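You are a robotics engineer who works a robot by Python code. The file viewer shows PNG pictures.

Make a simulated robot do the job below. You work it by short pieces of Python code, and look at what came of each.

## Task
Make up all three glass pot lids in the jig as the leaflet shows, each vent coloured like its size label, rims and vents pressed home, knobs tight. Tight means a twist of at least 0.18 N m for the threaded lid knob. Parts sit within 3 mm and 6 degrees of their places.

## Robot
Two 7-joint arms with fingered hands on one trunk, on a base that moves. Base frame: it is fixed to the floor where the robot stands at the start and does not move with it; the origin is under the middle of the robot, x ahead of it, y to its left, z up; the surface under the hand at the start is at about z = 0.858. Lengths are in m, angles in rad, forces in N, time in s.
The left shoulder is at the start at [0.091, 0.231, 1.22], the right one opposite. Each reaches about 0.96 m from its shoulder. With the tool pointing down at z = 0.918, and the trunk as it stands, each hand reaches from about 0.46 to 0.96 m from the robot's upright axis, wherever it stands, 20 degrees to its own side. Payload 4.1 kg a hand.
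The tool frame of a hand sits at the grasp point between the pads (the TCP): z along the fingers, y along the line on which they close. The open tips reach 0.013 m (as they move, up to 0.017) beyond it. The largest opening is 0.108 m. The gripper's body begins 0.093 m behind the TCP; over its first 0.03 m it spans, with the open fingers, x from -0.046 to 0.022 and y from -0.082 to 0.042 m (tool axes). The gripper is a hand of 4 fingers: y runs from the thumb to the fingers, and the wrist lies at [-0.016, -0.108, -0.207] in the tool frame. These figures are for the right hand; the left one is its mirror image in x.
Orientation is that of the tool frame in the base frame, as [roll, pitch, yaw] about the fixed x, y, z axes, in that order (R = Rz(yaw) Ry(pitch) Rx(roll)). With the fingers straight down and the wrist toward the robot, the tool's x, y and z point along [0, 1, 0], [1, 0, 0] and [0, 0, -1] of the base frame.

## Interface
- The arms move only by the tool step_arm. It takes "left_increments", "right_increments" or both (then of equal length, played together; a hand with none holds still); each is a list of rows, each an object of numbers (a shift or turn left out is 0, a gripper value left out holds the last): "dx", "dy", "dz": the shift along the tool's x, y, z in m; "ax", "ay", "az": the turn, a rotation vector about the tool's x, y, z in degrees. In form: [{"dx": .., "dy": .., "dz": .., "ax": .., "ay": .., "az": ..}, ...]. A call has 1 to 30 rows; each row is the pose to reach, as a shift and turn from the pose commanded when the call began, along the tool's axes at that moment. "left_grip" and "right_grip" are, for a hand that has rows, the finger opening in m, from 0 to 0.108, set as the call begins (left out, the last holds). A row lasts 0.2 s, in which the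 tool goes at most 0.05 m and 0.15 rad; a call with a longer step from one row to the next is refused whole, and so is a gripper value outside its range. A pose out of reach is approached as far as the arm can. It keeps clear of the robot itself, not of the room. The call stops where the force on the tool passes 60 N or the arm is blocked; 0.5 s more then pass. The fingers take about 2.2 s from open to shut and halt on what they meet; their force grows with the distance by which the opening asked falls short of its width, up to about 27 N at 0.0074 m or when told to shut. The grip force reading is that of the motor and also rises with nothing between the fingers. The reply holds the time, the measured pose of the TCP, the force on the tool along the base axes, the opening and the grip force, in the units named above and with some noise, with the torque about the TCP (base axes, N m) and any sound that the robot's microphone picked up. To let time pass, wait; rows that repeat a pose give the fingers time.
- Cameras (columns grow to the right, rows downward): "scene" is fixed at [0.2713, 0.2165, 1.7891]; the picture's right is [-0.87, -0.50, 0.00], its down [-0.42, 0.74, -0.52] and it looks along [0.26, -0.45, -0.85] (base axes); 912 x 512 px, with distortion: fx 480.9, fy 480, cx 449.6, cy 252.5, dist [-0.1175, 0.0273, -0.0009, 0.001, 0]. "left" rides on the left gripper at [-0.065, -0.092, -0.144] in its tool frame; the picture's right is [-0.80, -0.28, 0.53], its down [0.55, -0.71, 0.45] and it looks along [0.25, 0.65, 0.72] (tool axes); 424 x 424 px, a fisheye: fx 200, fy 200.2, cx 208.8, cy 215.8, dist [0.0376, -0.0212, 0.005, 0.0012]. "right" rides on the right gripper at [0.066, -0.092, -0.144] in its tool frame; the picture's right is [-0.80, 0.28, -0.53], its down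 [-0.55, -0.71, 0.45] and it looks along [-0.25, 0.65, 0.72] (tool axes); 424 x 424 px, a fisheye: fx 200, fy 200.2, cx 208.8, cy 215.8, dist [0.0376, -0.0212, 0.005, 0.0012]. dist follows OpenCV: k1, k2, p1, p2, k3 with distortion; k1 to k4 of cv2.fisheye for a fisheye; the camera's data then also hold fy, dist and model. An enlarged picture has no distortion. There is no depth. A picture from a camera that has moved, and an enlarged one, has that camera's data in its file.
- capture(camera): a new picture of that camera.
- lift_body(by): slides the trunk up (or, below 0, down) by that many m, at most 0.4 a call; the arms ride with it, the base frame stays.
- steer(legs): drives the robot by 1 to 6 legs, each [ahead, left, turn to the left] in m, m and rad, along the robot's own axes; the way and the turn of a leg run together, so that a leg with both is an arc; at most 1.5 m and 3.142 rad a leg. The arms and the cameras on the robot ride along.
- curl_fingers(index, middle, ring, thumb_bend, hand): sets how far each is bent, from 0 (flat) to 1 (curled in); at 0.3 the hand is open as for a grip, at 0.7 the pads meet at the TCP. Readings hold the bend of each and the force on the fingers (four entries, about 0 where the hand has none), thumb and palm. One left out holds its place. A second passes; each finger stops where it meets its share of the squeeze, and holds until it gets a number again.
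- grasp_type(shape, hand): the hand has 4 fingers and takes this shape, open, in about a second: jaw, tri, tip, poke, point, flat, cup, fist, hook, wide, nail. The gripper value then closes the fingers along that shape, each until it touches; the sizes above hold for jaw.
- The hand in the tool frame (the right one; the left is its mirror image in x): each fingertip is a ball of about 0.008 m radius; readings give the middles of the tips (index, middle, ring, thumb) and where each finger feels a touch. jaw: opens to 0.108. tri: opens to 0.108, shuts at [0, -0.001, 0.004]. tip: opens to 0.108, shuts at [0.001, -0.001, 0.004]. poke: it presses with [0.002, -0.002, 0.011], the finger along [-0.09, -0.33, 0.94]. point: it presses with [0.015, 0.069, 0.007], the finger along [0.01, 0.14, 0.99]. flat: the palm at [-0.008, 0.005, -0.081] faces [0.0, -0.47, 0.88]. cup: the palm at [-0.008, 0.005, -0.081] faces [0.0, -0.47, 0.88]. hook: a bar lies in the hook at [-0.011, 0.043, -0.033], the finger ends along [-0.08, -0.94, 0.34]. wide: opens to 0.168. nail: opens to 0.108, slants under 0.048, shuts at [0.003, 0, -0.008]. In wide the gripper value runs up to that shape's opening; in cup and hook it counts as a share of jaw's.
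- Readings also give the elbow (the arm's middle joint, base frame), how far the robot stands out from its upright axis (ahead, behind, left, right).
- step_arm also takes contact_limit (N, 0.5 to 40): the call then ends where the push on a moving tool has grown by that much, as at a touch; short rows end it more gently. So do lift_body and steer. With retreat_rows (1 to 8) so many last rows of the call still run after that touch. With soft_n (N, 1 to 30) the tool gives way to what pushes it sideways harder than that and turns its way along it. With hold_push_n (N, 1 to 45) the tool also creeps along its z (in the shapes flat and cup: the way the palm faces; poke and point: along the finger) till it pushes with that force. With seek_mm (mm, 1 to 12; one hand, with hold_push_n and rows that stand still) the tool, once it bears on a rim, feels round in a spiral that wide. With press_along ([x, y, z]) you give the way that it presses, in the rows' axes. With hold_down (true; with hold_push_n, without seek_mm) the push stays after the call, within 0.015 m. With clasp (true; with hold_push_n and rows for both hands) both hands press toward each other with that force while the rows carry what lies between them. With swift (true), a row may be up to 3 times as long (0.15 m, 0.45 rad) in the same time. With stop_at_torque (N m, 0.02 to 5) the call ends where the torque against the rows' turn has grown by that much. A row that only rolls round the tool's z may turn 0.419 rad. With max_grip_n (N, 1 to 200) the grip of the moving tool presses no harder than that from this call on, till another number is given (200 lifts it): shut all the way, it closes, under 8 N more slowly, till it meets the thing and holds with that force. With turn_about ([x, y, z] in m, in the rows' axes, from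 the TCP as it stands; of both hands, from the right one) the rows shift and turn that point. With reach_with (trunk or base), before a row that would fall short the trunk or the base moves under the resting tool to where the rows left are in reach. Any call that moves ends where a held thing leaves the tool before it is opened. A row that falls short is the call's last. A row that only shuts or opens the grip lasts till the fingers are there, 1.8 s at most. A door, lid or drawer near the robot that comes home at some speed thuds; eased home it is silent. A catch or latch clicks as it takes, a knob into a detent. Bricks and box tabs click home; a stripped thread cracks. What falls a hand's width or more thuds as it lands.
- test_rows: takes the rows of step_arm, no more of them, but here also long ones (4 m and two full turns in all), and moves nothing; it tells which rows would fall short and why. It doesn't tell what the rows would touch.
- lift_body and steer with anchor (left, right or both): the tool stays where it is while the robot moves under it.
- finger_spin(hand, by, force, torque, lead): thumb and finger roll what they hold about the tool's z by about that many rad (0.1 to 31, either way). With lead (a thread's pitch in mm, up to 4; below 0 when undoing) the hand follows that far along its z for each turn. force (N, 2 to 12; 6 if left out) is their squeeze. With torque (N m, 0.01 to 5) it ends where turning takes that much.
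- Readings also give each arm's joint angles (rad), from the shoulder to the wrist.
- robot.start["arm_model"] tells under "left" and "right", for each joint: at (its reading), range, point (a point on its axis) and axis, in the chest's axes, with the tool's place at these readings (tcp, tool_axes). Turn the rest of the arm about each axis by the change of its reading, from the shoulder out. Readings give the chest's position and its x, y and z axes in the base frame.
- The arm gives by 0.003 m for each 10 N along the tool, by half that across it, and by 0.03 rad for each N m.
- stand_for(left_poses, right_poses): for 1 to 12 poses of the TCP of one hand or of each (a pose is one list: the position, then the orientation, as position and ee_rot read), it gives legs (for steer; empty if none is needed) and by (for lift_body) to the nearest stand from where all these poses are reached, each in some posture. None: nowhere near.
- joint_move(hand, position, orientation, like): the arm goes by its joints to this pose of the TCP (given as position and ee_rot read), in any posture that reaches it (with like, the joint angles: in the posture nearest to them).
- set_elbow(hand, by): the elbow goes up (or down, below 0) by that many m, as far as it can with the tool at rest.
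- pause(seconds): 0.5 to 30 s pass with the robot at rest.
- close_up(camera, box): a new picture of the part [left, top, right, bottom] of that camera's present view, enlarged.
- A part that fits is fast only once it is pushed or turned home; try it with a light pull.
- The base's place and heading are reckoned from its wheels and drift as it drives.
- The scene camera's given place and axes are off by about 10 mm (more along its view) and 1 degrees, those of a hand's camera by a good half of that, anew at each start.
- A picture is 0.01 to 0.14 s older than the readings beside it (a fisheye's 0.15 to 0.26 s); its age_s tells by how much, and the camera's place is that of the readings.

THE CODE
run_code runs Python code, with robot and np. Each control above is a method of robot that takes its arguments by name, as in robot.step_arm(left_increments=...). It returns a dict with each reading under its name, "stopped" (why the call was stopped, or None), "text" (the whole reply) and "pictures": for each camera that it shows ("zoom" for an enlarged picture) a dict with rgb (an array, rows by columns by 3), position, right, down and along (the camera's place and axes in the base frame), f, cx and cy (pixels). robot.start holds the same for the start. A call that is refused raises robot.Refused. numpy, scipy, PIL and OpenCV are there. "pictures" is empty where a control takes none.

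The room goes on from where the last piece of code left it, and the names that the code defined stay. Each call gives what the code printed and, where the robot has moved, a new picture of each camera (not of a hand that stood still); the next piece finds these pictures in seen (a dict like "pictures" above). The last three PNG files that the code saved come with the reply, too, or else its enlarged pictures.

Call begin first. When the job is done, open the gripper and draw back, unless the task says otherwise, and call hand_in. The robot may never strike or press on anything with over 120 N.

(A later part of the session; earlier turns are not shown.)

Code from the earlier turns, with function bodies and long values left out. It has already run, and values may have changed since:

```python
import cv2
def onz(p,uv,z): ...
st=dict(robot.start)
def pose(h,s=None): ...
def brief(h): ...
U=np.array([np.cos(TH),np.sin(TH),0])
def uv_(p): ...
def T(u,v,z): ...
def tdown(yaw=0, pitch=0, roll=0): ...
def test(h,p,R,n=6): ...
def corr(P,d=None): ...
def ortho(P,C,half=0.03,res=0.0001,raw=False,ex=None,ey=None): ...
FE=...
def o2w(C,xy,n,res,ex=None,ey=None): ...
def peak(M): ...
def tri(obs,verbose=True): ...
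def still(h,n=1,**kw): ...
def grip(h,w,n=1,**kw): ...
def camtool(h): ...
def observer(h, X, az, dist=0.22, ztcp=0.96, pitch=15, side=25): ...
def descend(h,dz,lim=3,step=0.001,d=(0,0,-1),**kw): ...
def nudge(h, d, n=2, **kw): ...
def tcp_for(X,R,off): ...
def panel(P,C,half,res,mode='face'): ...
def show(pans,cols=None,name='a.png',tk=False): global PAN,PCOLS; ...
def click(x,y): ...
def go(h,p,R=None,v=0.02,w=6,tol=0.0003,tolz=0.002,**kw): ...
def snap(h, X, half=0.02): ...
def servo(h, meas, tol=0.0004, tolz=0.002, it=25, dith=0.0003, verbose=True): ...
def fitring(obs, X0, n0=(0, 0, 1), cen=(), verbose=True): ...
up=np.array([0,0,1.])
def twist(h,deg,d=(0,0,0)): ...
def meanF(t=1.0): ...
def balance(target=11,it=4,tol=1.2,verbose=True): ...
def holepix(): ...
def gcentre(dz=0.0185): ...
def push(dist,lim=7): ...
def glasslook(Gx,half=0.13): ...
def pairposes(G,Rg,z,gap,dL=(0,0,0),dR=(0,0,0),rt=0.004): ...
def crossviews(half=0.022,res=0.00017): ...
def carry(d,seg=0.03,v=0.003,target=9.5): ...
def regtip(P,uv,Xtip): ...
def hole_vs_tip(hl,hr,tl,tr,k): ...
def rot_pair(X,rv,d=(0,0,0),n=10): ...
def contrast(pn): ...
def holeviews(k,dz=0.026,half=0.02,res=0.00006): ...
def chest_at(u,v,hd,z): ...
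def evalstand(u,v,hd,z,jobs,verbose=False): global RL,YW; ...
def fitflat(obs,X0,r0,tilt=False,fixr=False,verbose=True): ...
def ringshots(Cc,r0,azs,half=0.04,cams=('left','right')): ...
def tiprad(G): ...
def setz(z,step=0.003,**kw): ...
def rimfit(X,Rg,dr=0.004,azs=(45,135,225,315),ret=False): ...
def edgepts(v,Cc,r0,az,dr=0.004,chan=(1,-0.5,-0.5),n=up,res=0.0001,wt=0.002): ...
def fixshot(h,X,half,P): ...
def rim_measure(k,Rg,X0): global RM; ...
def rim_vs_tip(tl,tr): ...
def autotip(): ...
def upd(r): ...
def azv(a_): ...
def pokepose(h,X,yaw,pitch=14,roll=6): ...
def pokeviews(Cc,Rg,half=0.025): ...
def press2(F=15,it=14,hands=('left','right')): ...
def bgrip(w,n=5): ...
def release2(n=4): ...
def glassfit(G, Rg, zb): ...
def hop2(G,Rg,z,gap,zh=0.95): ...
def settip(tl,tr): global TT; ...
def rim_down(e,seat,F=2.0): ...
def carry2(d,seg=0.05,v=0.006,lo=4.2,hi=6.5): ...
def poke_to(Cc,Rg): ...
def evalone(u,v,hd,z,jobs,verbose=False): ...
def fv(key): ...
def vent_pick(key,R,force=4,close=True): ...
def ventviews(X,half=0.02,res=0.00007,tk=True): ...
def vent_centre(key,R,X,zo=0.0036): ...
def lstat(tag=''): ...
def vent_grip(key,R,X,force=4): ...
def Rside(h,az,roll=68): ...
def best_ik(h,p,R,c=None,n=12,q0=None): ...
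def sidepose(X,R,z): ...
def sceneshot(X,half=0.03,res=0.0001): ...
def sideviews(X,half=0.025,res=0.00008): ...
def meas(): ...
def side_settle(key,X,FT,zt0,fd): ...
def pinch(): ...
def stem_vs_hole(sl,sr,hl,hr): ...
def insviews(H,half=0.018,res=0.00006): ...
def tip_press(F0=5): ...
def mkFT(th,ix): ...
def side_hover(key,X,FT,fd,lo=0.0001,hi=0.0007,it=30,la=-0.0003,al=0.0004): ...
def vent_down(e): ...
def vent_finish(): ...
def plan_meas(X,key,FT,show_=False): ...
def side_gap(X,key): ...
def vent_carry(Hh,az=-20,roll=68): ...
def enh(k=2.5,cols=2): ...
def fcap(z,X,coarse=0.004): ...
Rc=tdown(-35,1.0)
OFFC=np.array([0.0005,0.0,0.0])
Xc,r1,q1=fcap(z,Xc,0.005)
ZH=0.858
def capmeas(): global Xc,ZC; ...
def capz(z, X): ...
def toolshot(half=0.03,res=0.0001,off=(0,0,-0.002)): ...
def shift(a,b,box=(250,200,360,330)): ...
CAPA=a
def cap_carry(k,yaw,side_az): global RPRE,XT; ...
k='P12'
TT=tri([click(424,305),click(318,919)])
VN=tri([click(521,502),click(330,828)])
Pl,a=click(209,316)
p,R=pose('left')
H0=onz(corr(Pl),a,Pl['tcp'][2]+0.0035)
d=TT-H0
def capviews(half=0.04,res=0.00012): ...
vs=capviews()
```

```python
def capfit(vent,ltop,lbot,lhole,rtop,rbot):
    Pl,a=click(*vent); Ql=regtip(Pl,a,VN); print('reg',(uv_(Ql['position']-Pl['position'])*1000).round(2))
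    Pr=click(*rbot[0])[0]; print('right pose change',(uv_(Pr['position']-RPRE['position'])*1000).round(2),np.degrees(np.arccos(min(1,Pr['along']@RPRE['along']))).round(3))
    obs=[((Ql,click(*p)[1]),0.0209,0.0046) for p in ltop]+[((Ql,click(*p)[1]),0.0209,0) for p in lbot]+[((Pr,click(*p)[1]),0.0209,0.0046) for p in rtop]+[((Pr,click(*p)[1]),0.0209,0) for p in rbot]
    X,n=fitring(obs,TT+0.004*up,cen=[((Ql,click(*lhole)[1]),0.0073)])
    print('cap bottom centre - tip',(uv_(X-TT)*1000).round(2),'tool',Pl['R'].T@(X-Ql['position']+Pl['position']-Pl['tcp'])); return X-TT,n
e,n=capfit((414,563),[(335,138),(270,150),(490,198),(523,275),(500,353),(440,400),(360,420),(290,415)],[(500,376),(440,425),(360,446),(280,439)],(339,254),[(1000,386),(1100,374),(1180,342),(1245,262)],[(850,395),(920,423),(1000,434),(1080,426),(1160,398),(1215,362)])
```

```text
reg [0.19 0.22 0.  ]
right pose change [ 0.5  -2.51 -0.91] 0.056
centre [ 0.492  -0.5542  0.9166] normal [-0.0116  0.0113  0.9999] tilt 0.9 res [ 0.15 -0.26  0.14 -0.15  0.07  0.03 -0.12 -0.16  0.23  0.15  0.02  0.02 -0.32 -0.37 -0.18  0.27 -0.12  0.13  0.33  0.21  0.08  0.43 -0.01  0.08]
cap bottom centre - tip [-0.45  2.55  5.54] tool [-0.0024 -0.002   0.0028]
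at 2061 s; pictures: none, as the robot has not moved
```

```python
def ventspot(z,X=None,rng=0.004):
    X=VN if X is None else X
    res=0.0001; im=ortho(z,X,0.008,res).astype(np.float32).max(2); n=im.shape[0]
    yy,xx=np.mgrid[-28:29,-28:29]; rr=np.hypot(xx,yy)*res; t=(rr>0.0015).astype(np.float32); mask=(rr<0.0028).astype(np.float32)
    t=(t-t[mask>0].mean())*mask
    m=cv2.matchTemplate(im,t,cv2.TM_CCORR)/np.abs(t).sum(); c=(m.shape[0]-1)//2; K=int(rng/res)
    x,y,q=peak(m[c-K:c+K+1,c-K:c+K+1]); return o2w(X,(x-K+(n-1)/2,y-K+(n-1)/2),n,res),q
Y,q=ventspot(vs[0]); print(uv_(Y-VN)*1000,q)
CT=vs[0]['R'].T@(TT+e-(vs[0]['tcp']+VN-Y)); print(CT)
def cap_need(hz):
    z=snap('left',VN,0.02); Y,q=ventspot(z); return TT+hz*up-(z['tcp']+VN-Y+z['R']@CT)
servo('left',lambda:cap_need(0.002),tol=0.0004,tolz=0.001,it=14); lstat(); vs=capviews()
```

```text
[-0.233  -0.3091  0.    ] 48.13935
[-0.0024 -0.0019  0.0028]
servo 8 [[0.4, -2.5, -3.5], [-0.3, -0.9, -0.6]] ... [[-0.1, -0.5, -2.4], [0.3, 0.1, 0.0]]
 F [-0.  -0.1  0.3] ff [2.4, 2.3] z 0.9155 w 0.0329 touch [0.0012, 0.0198, -0.0001] [-0.0003, -0.021, -0.0004]
at 2071 s; pictures: scene, left, a.png
```

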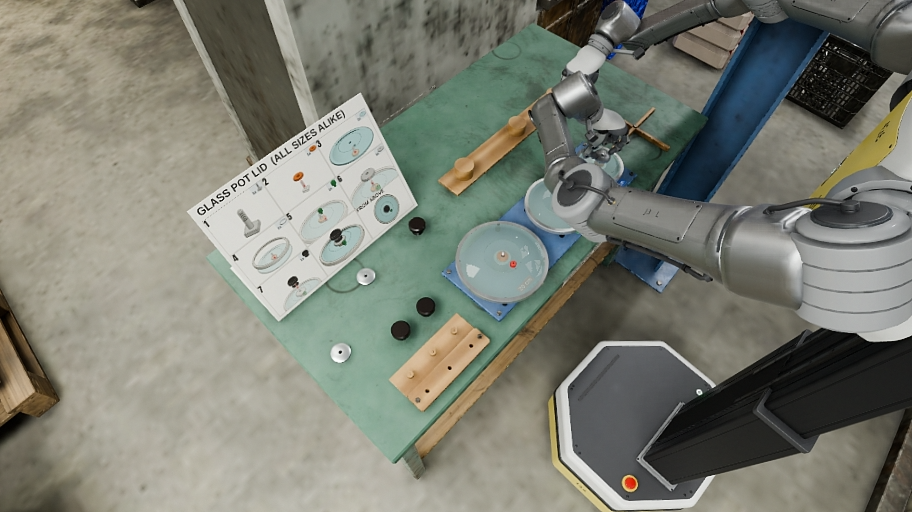

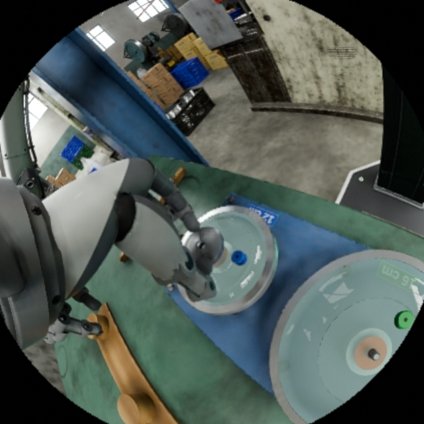

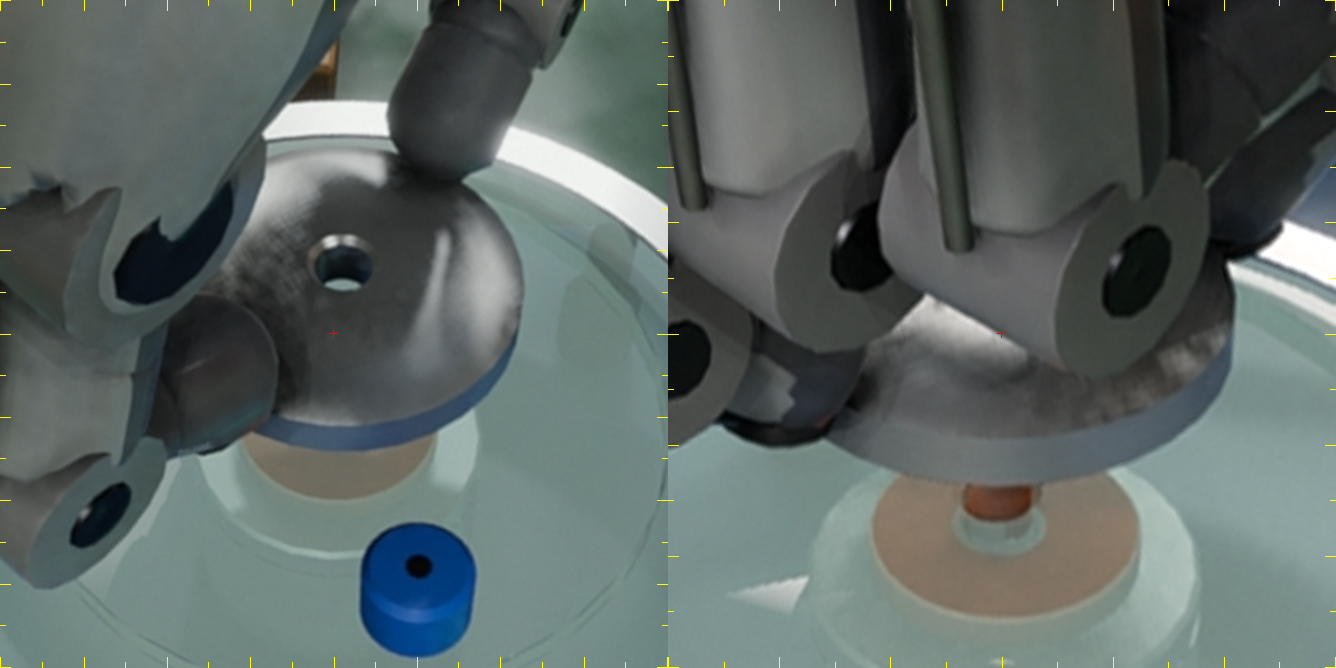

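```python
def cap_lower(z0,z1,step=0.001,Fmax=1.3,gain=0.7):
    hz=z0; out=[]
    for i in range(25):
        n=cap_need(0.0); h_=-n[2]; F=np.array(st['left_mean force'])
        print('[h%.1f e%.1f %.1f F%.1f %.1f %.1f ff%.1f]'%(h_*1000,*(uv_(n)[:2]*1000),*uv_(F),st['left_finger forces'][0]),end=' ')
        if F[2]>Fmax or np.linalg.norm(F[:2])>2 or st['left_finger forces'][0]<0.8: print('force'); return False
        if h_<z1+0.0004: print('done'); return True
        lat=np.linalg.norm(n[:2]); dz=0 if (lat>0.0009 and h_>-0.001) else -step
        nudge('left',np.r_[gain*n[:2]*(lat>0.0003),dz],1)
cap_lower(0.002,-0.006); vs=capviews()
```

```text
[h2.0 e0.3 0.1 F0.1 -0.1 -0.3 ff2.3] [h1.2 e-0.3 0.4 F0.0 -0.3 0.0 ff2.3] [h-0.1 e0.4 -0.7 F0.1 -0.3 -0.5 ff2.3] [h-1.0 e0.5 0.4 F0.1 -0.2 -0.7 ff2.2] [h-1.4 e0.4 -0.0 F-0.1 -0.0 -0.4 ff2.4] [h-2.7 e-0.2 0.4 F-0.3 0.6 -0.3 ff2.2] [h-3.3 e-0.7 -0.6 F-0.1 -0.1 -0.4 ff2.5] [h-3.4 e-0.4 -0.4 F0.0 -0.3 -0.8 ff2.4] [h-5.1 e0.3 0.3 F0.2 -0.6 -0.2 ff2.3] [h-6.0 e0.4 -0.0 F-0.0 -0.2 -0.1 ff2.3] done
at 2081 s; pictures: scene, left, a.png
```

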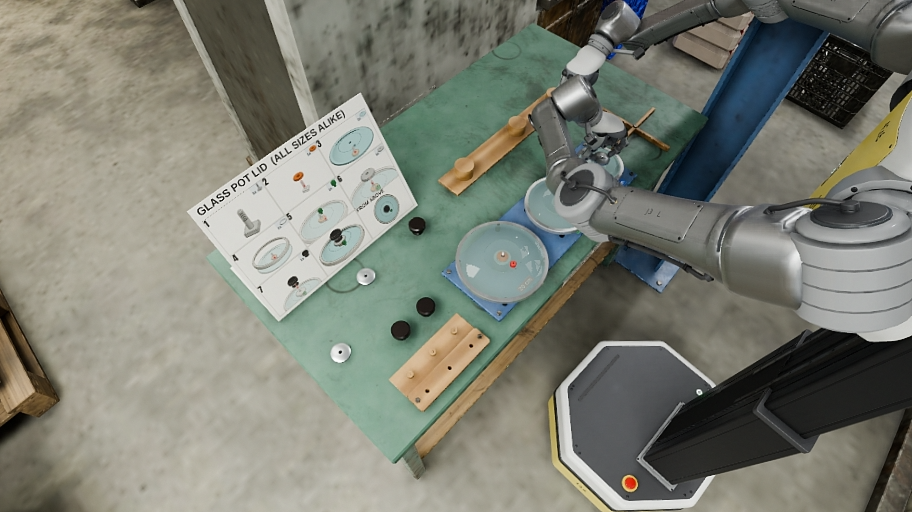

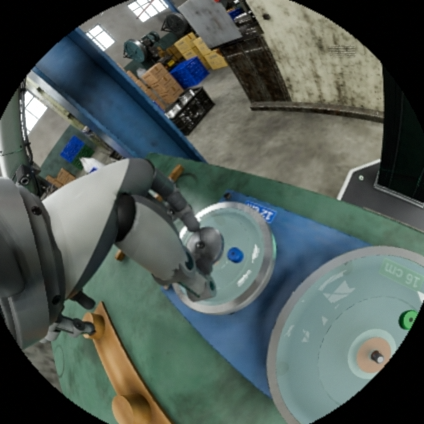

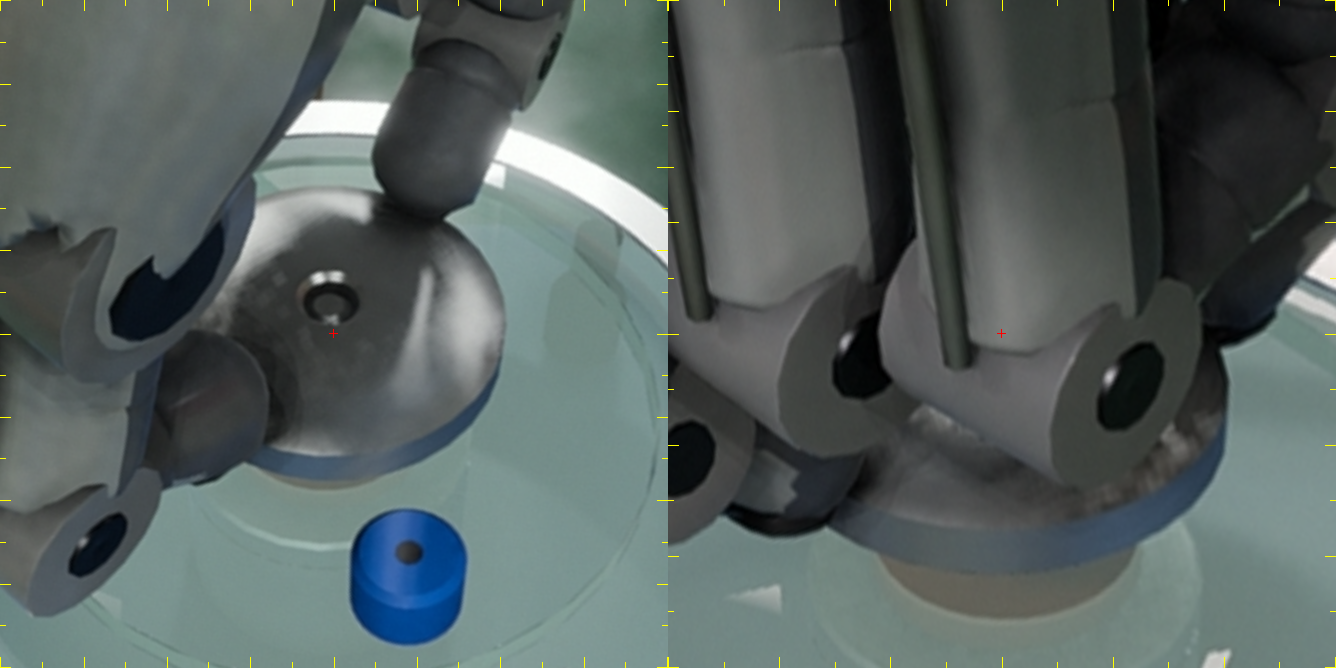

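```python
cap_lower(-0.006,-0.0168,step=0.0015,Fmax=0.9); lstat()
grip('left',0.046,2); nudge('left',[0,0,0.004],2); nudge('left',[0,0,0.04],5); vs=capviews()
```

```text
[h-6.0 e0.3 -0.0 F0.4 0.2 0.1 ff2.4] [h-7.0 e0.2 0.3 F0.4 -0.0 -0.2 ff2.2] [h-9.6 e-0.1 0.3 F0.2 -0.2 -0.3 ff2.3] [h-11.4 e-0.1 -1.6 F0.5 -0.2 0.2 ff2.6] [h-13.5 e-0.1 0.7 F-0.0 0.1 0.2 ff2.3] [h-14.4 e-0.3 -0.5 F-0.1 -0.0 0.1 ff2.4] [h-15.4 e0.1 0.4 F-0.2 0.6 -0.3 ff2.1] [h-15.8 e0.3 0.2 F0.4 -0.2 3.4 ff4.0] force
 F [-0.1  0.  -3.5] ff [5.0, 5.9] z 0.8974 w 0.0327 touch [0.0008, 0.0208, -0.0008] [0.004, -0.0202, -0.0019]
left p [ 0.3571 -0.6559  0.8969] rot [178.9  -0.1 -43. ] F [0.7, -0.3, 0.3] T [0.03, -0.01, -0.01] w 0.0464 gf 0.0 ff [0.1, 0.1, 0.0, 0.1, 0.0, 0.0] | stop: None
at 2094 s; pictures: scene, left, a.png
```

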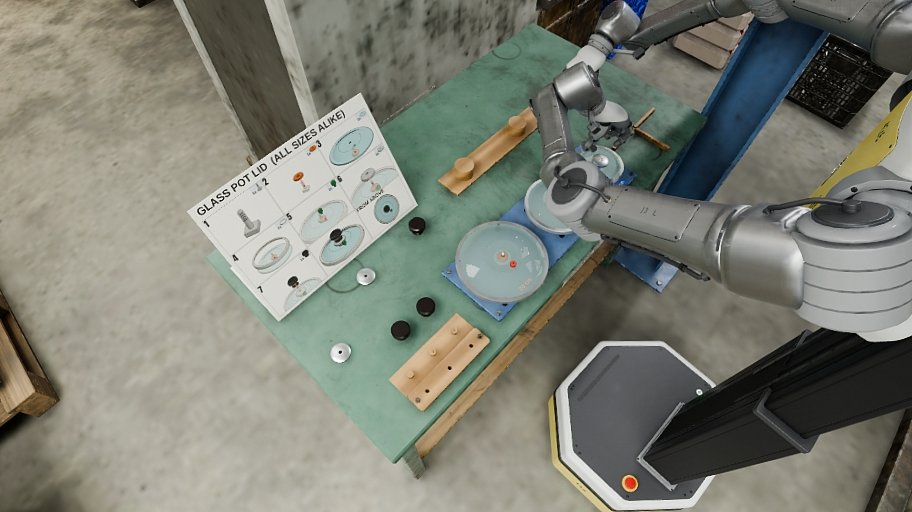

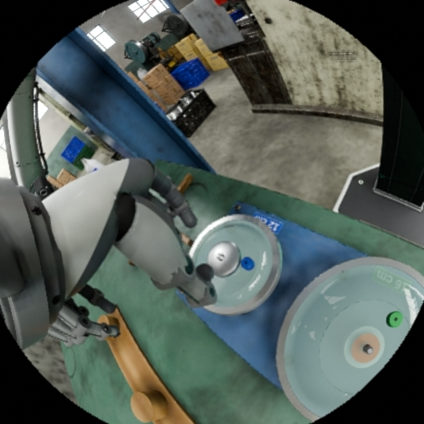

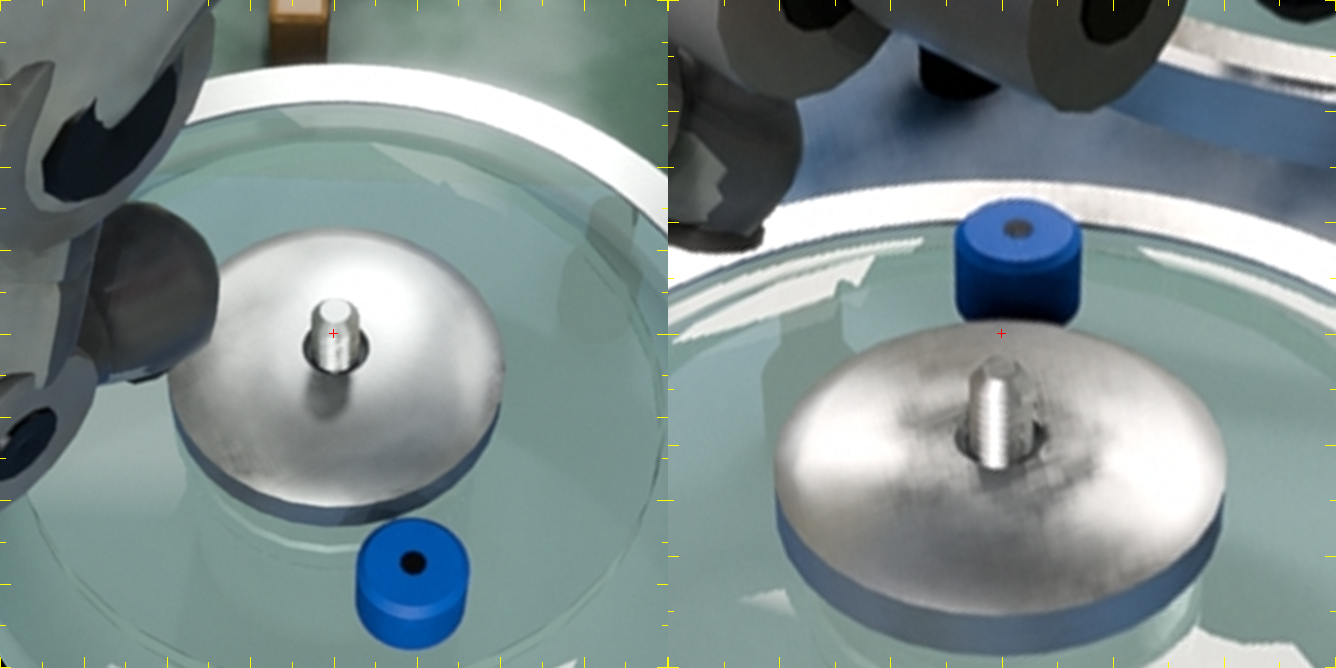

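```python
def cap_approach(Xg,yaw):
    global Xc,Rc
    Rc=tdown(yaw,0.3); Xc=np.r_[Xg[:2],0.855]
    still('left',1,grip=0.048,max_grip_n=5)
    go('left',np.r_[tcp_for(Xc,Rc,OFFC)[:2],0.95],Rc,tol=0,v=0.03,w=5)
    go('left',np.r_[tcp_for(Xc,Rc,OFFC)[:2],0.885],Rc,tol=0,v=0.015,contact_limit=4)
    z=snap('left',Xc,0.045); Xc,r1,q1=fcap(z,Xc,0.010); print(uv_(Xc),r1,q1,st['left_joint angles'],st['left_fingertips'])
    pn=panel(z,Xc,0.035,0.00011,'top'); cv2.circle(pn['im'],(pn['n']//2,pn['n']//2),int(r1/0.00011),(255,0,0),1); show([pn])
go('left',np.r_[pose('left')[0][:2],0.96],tol=0)
cap_approach(T(0.604,0.199,0.855),-35)
p,R=observer('right',FE['P16'],65,0.22,0.955); test('right',p,R)
```

```text
[0.603 0.201 0.855] 0.020968352502918758 0.7666666666666667 [0.379, 0.894, -0.276, 0.613, -1.356, 0.958, 1.702] [[-0.0001, 0.0314, -0.0083], [0.0085, -0.004, -0.0509], [0.0276, -0.0068, -0.0602], [0.0023, -0.0316, -0.009]]
[ 0.5429 -0.5525  0.955 ] every row is in reach | q [ 0.72  1.03 -1.47  1.8  -0.18 -0.29  1.36] 0.0001 elb [ 0.23 -0.9   1.27]
at 2105 s; pictures: scene, left, a.png
```

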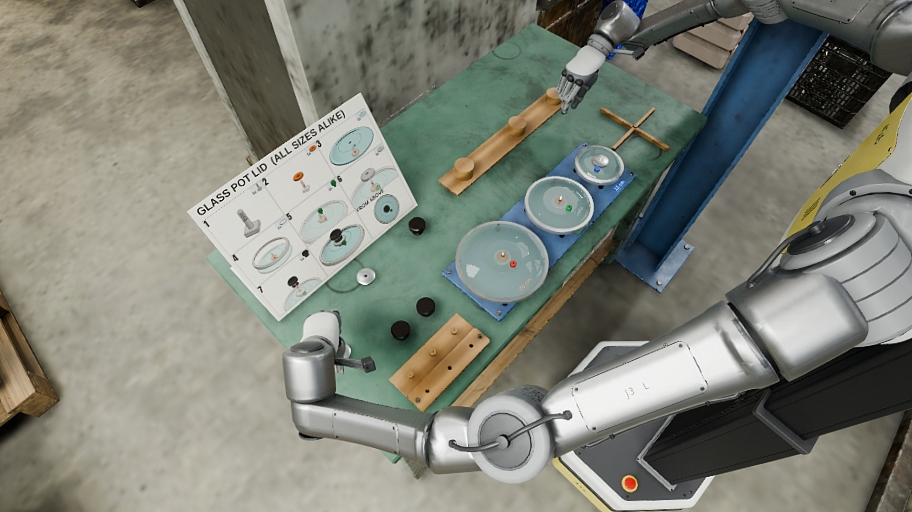

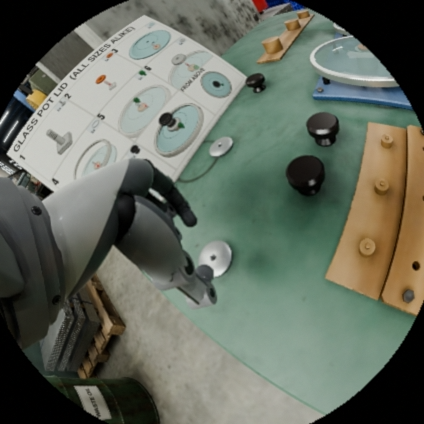

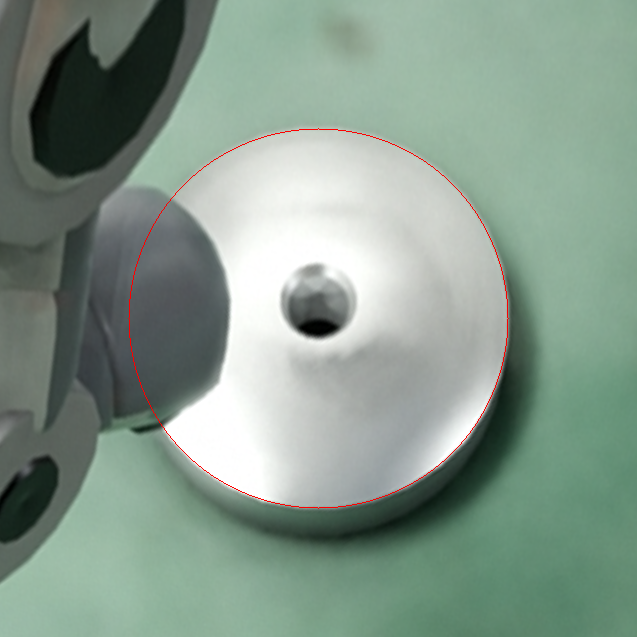

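```python
go('right',p,R,tol=0,v=0.03,w=5)
def cap_pick(yaw):
    global Rc
    Rc=tdown(yaw,1.0)
    go('left',np.r_[tcp_for(Xc,Rc,OFFC)[:2],ZH+0.002],Rc,tol=0,v=0.008,contact_limit=3)
    servo('left',capmeas,tol=0.0007,tolz=0.001,it=10)
    r=descend('left',0.008,2,step=0.001)
    still('left',4,hold_push_n=3); brief('left'); print(st['left_fingertips'],st['left_touch'])
    still('left',4,grip=0.0,max_grip_n=5,hold_push_n=3); upd(robot.pause(seconds=0.5)); brief('left'); print(st['left_fingertips'],st['left_touch'])
    nudge('left',[0,0,0.005],3); lstat(); nudge('left',[0,0,0.005],3); lstat()
    a=toolshot()
    for d in (0.015,-0.015): nudge('left',d*U,2)
    upd(robot.pause(seconds=4)); b=toolshot(); lstat(); print(shift(CAPA,a),shift(a,b)); show([CAPA,a,b],3,tk=True)
cap_pick(-35)
```

```text
servo 5 [[0.5, -0.6, -5.0], [-0.3, 0.0, 1.4]] ... [[-0.3, 0.1, 1.3], [0.2, -0.3, 0.3]]
left p [0.6328 0.0631 0.8505] rot [179.3   0.2  42.1] F [0.2, 0.5, -0.2] T [-0.03, -0.01, 0.01] w 0.0473 gf 0.0 ff [0.1, 0.0, 0.0, 0.0, 0.0, 0.1] | stop: None
   moved [ 1.5 -0.9 -7. ]
left p [0.6342 0.0619 0.8517] rot [179.3   0.2  42. ] F [0.2, -0.8, 2.8] T [0.03, 0.02, -0.02] w 0.048 gf 0.0 ff [0.6, 0.1, 0.0, 0.1, 2.6, 0.1] | stop: None
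[[-0.0001, 0.0314, -0.0083], [0.0085, -0.004, -0.0509], [0.0276, -0.0068, -0.0602], [0.0023, -0.0316, -0.009]] [[-0.0038, 0.0294, 0.0004], None, None, [-0.0025, -0.0288, 0.0002]]
left p [0.6342 0.0618 0.8515] rot [179.3   0.2  42. ] F [0.2, 0.7, 2.9] T [0.03, -0.02, 0.01] w 0.0372 gf 4.7 ff [4.2, 0.1, 0.0, 0.0, 3.5, 0.1] | stop: None
[[-0.0014, 0.0261, -0.0088], [0.0091, -0.0044, -0.0597], [0.0266, -0.0062, -0.0687], [0.0006, -0.0272, -0.0099]] [[-0.0003, 0.0214, -0.0048], None, None, [-0.0003, -0.0206, -0.005]]
 F [-0.   0.3  0.4] ff [3.7, 3.7] z 0.8536 w 0.0353 touch [0.0015, 0.0211, -0.0022] [-0.0006, -0.0215, -0.0005]
 F [ 0.1 -0.1  0. ] ff [3.9, 3.9] z 0.8588 w 0.0343 touch [0.0015, 0.021, -0.0011] [0.0, -0.0211, -0.0006]
 F [-0.2 -0.1  0.3] ff [2.1, 2.0] z 0.8596 w 0.0327 touch [0.0016, 0.0213, 0.0001] [0.0004, -0.0201, -0.0011]
(np.int64(-18), np.int64(-22), 0.81) (np.int64(2), np.int64(-2), 0.99)
at 2131 s; pictures: scene, right, left, a.png
```

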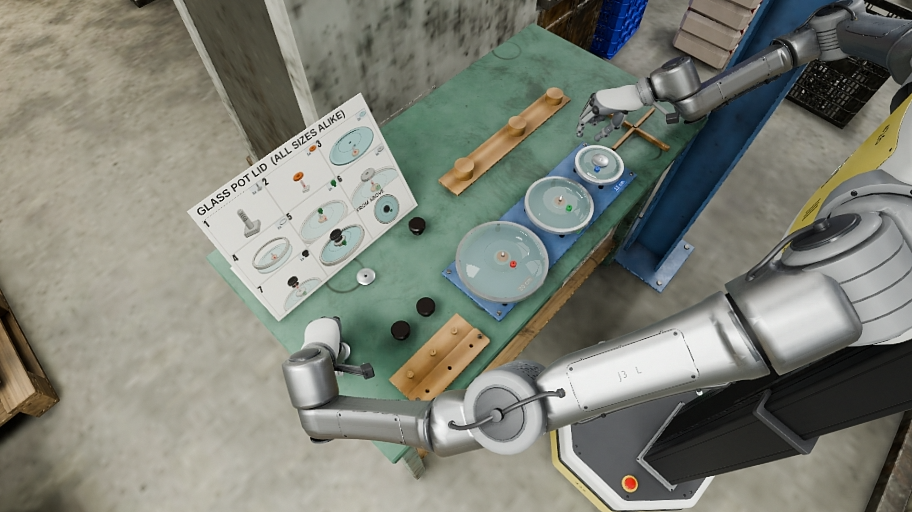

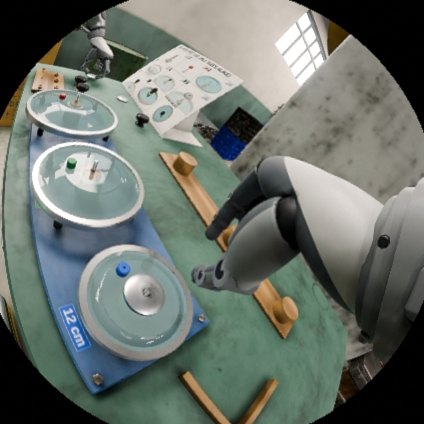

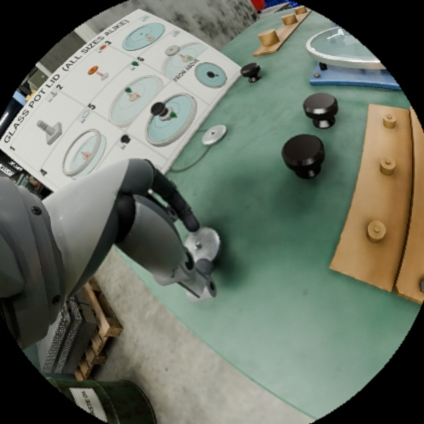

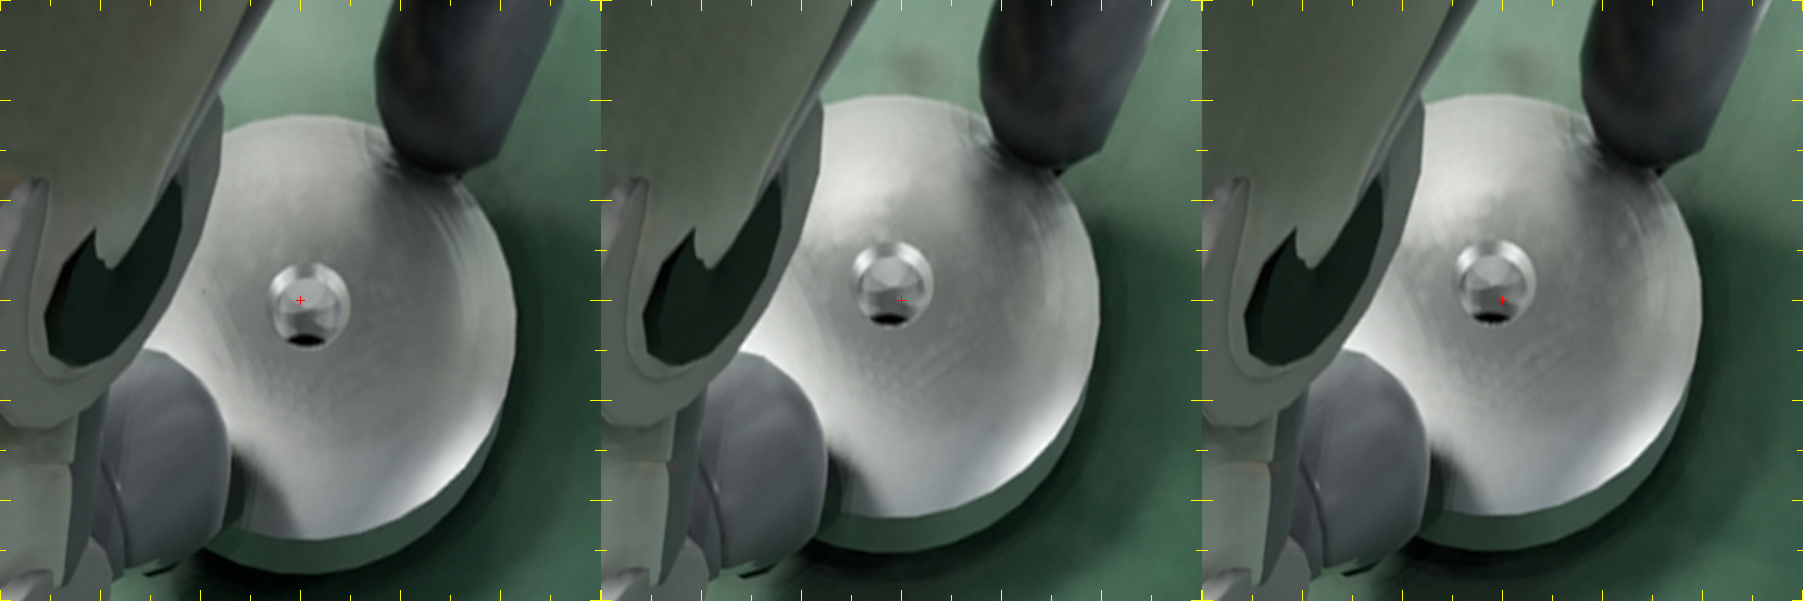

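```python
a=toolshot(); nudge('left',[0,0,0.008],4); upd(robot.pause(seconds=2)); b=toolshot(); s=shift(a,b,(230,180,340,310)); print(s); lstat()
assert abs(s[0])<5 and abs(s[1])<5 and s[2]>0.85
k='P16'; cap_carry(k,-75,50)
```

```text
(np.int64(-3), np.int64(-1), 0.94)
 F [-0.   0.2  0.2] ff [3.0, 3.0] z 0.8664 w 0.0335 touch [0.001, 0.0201, -0.0009] [0.0, -0.0212, -0.0015]
 F [-0.2  0.   0.2] ff [2.9, 2.8] z 0.9379 w 0.0325 touch [0.0012, 0.0201, -0.0001] [-0.0002, -0.0206, 0.0007]
[0.578, 0.545, -0.782, 1.522, -2.014, 0.99, 2.564]
 F [-0.  -0.3  0.2] ff [3.0, 2.8] z 0.9271 w 0.0325 touch [0.0017, 0.0205, 0.0001] [-0.0003, -0.0209, 0.0008]
at 2153 s; pictures: scene, left, a.png
```

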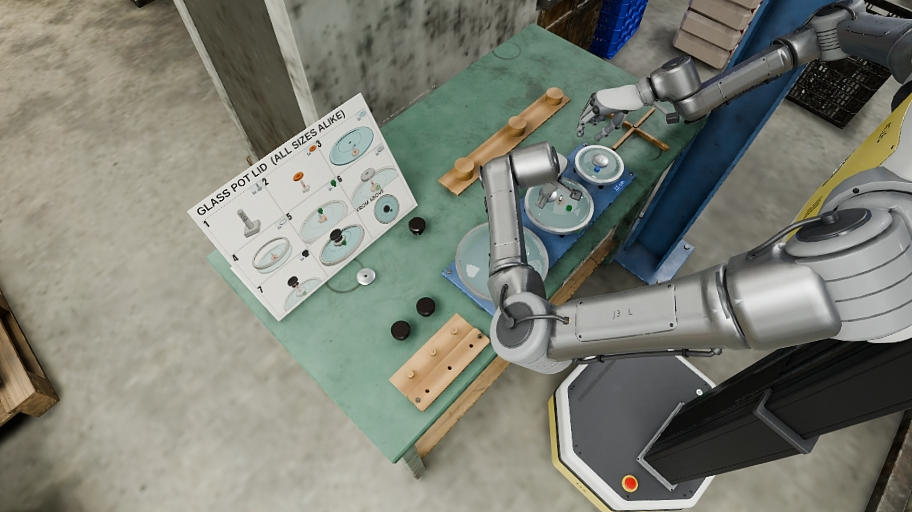

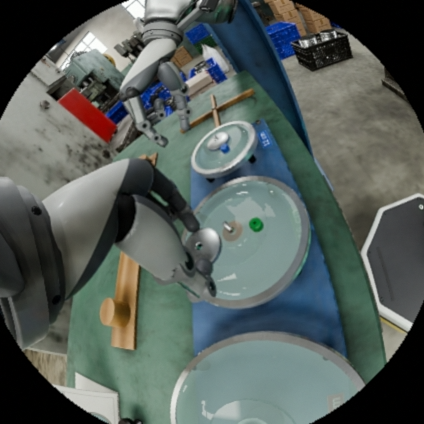

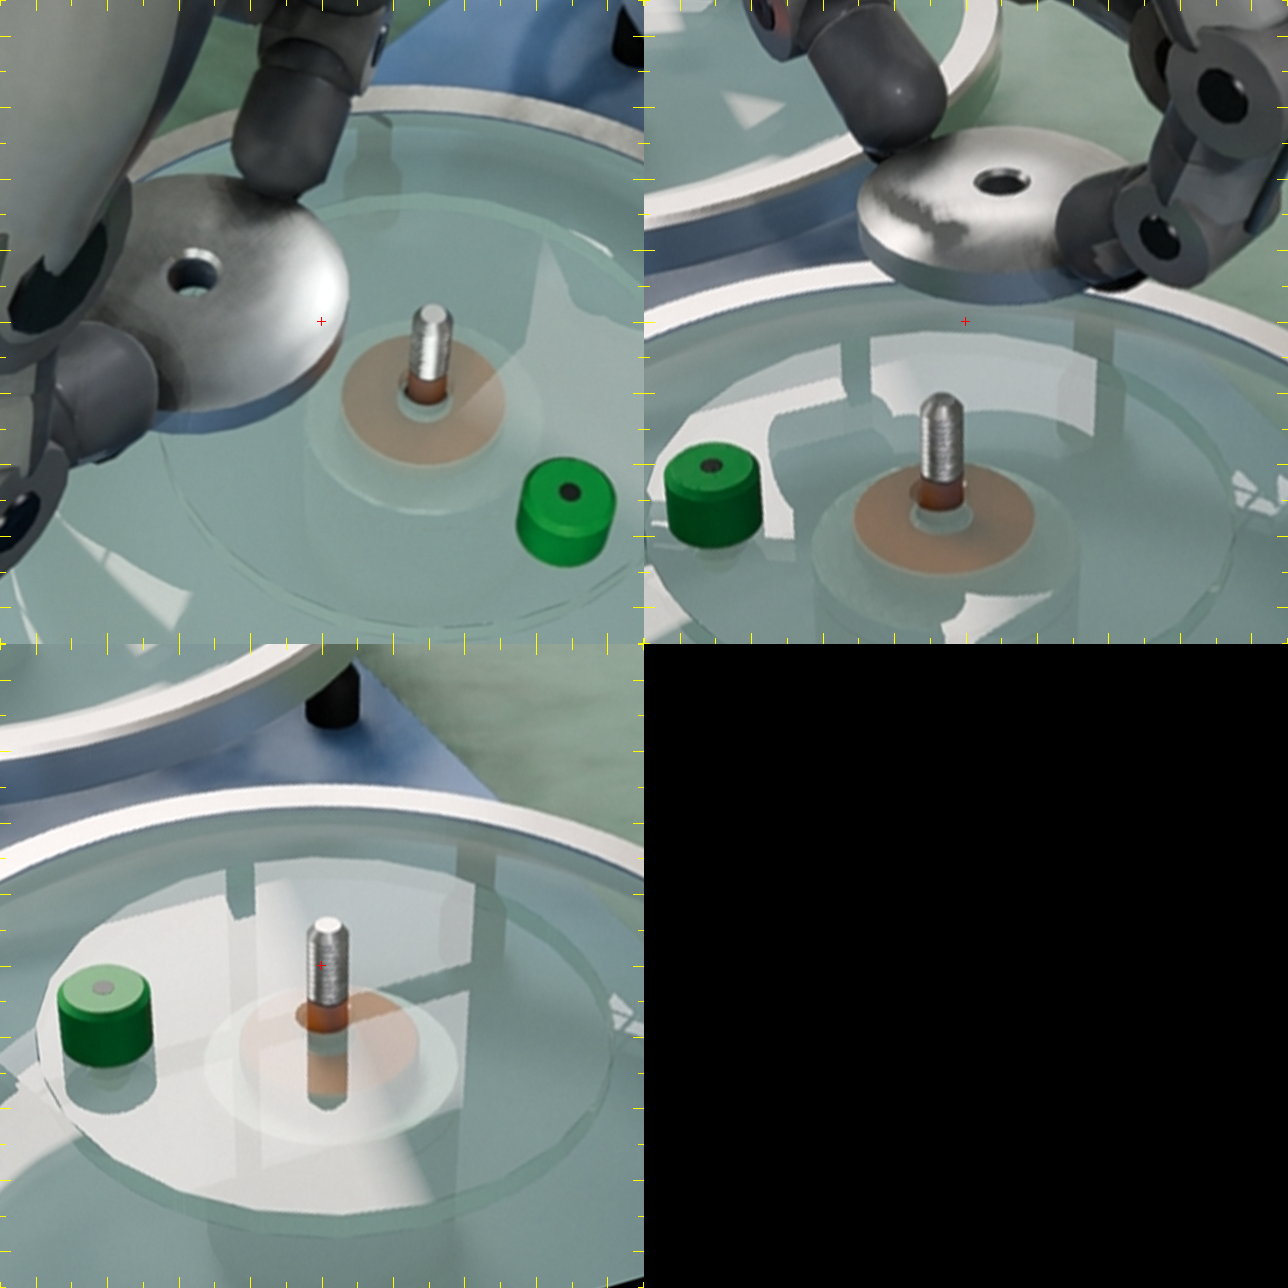

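```python
def cap_setup(tl,tr,vl,vr,hl,hr,ltop,lbot,rtop,rbot):
    global TT,VN,CT
    TT=tri([click(*tl),click(*tr)]); VN=tri([click(*vl),click(*vr)]); H=tri([click(*hl),click(*hr)])
    obs=[(click(*p),0.0209,0.0046) for p in ltop+rtop]+[(click(*p),0.0209,0) for p in lbot+rbot]
    X,n=fitring(obs,H-0.007*up,cen=[(click(*hl),0.0073),(click(*hr),0.0073)])
    Pl=click(*hl)[0]; Y,q=ventspot(Pl); print('vent',(uv_(Y-VN)*1000).round(2),q)
    CT=Pl['R'].T@(X-(Pl['tcp']+VN-Y)); print('CT',CT); return n
n=cap_setup((433,313),(942,400),(569,492),(711,466),(194,271),(1002,181),[(190,175),(320,220),(349,285),(310,370),(240,403),(180,411)],[(310,390),(240,425),(180,433)],[(858,205),(900,253),(960,271),(1030,273)],[(900,283),(960,300),(1030,304)])
assert n[2]>np.cos(np.radians(4))
d=cap_need(0.006); nudge('left',d,6)
servo('left',lambda:cap_need(0.0025),tol=0.0005,tolz=0.001,it=12); lstat(); vs=capviews()
```

```text
tri [ 0.4935 -0.3872  0.9161] miss mm [0.08, 0.08]
tri [ 0.4634 -0.3787  0.9091] miss mm [0.0, 0.0]
tri [ 0.515  -0.3617  0.9316] miss mm [0.26, 0.26]
centre [ 0.5151 -0.3616  0.924 ] normal [0.0009 0.005  1.    ] tilt 0.3 res [ 0.03 -0.18 -0.05  0.48 -0.    0.01 -0.37 -0.24 -0.14 -0.08  0.24 -0.01  0.09  0.1  -0.07  0.49  0.28  0.19  0.01 -0.23  0.01 -0.25]
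vent [-0.03 -0.1   0.  ] 40.269897
CT [ 0.0001 -0.0016  0.0028]
servo 2 [[-0.6, -0.9, -3.7], [-0.1, -0.0, 0.4]] ... [[-0.6, -0.9, -3.7], [-0.1, -0.0, 0.4]]
 F [-0.1  0.4  0.3] ff [2.9, 2.8] z 0.9209 w 0.0325 touch [0.0012, 0.0206, -0.0002] [0.0005, -0.021, 0.0005]
at 2159 s; pictures: scene, left, a.png
```

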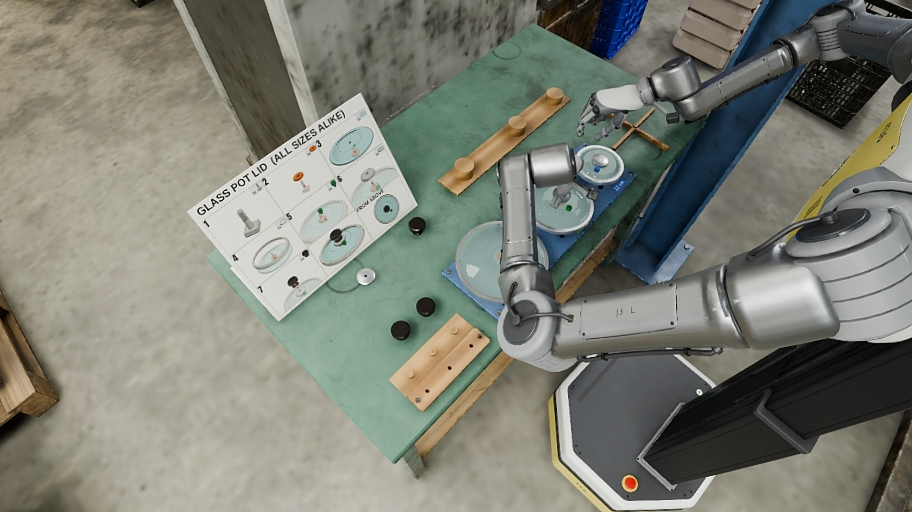

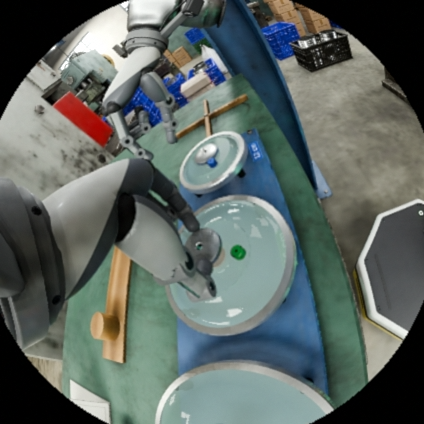

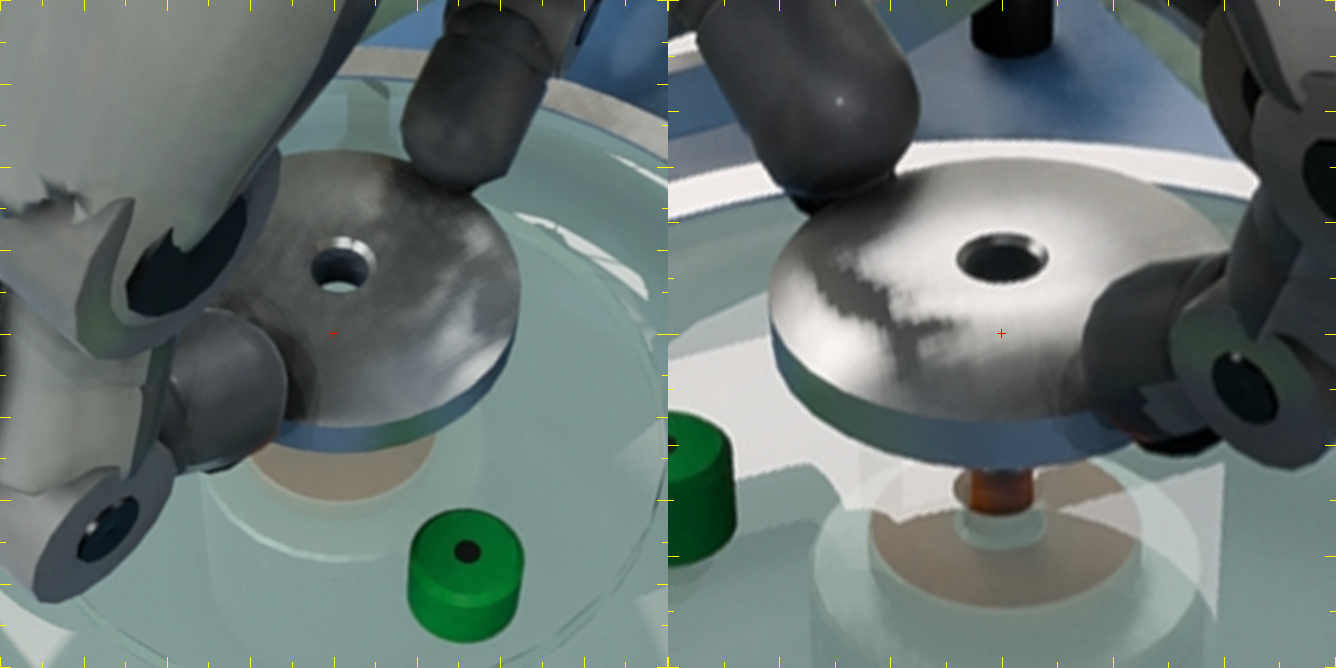

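```python
def cap_down():
    ok=cap_lower(0.002,-0.006); 
    if not ok: capviews(); return False
    cap_lower(-0.006,-0.0160,step=0.0012,Fmax=0.9); lstat()
    if -cap_need(0)[2]>-0.014: capviews(); return False
    grip('left',0.046,2); nudge('left',[0,0,0.004],2); nudge('left',[0,0,0.04],5); capviews(); return True
TIP={'P12':T(0.4924,-0.5568,0.9111),'P16':TT.copy()}; VNS={'P12':T(0.4826,-0.5269,0.9038),'P16':VN.copy()}
print(cap_down())
```

```text
[h2.1 e-0.2 0.0 F-0.3 -0.2 0.0 ff2.9] [h2.3 e-0.0 -0.5 F0.1 -0.2 -0.1 ff2.8] [h0.6 e-0.3 0.5 F0.0 -0.0 -0.4 ff3.0] [h-1.2 e-0.3 0.4 F-0.1 -0.1 -0.4 ff3.0] [h-1.0 e0.5 -1.0 F0.1 0.1 -0.6 ff3.0] [h-1.3 e0.3 0.1 F0.1 0.2 0.1 ff2.9] [h-3.7 e-0.2 0.4 F-0.1 0.3 -0.3 ff2.9] [h-3.7 e-0.2 0.3 F0.5 0.1 -0.5 ff2.9] [h-4.7 e0.4 0.3 F0.0 0.3 -0.1 ff2.9] [h-4.9 e0.3 0.1 F0.0 -0.0 -0.1 ff2.9] [h-7.0 e0.6 -0.5 F-0.1 -0.3 -0.0 ff2.9] done
[h-7.0 e0.5 -0.5 F0.2 0.1 0.1 ff2.8] [h-8.8 e-0.3 -0.1 F-0.3 0.1 -0.1 ff2.9] [h-9.5 e0.1 -0.1 F-0.2 -0.1 0.0 ff3.0] [h-10.4 e-0.3 -0.0 F0.1 0.1 0.0 ff2.9] [h-12.0 e-0.8 0.0 F-0.6 -0.2 0.4 ff3.0] [h-13.2 e-0.5 -0.5 F-0.3 -0.5 -0.2 ff3.2] [h-14.9 e0.2 -0.4 F0.1 -0.3 -0.3 ff3.2] [h-15.8 e-0.2 0.0 F-0.1 -0.0 0.8 ff3.1] done
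 F [ 0.3 -0.4  0.2] ff [3.3, 3.3] z 0.9029 w 0.0327 touch [0.0011, 0.0204, 0.0001] [0.0004, -0.0206, -0.0005]
left p [ 0.3952 -0.4878  0.9029] rot [178.9  -0.1   1.9] F [0.1, -0.4, -0.6] T [-0.01, 0.03, 0.04] w 0.046 gf 0.1 ff [0.0, 0.0, 0.0, 0.0, 0.0, 0.0] | stop: None
True
at 2187 s; pictures: scene, left, a.png
```

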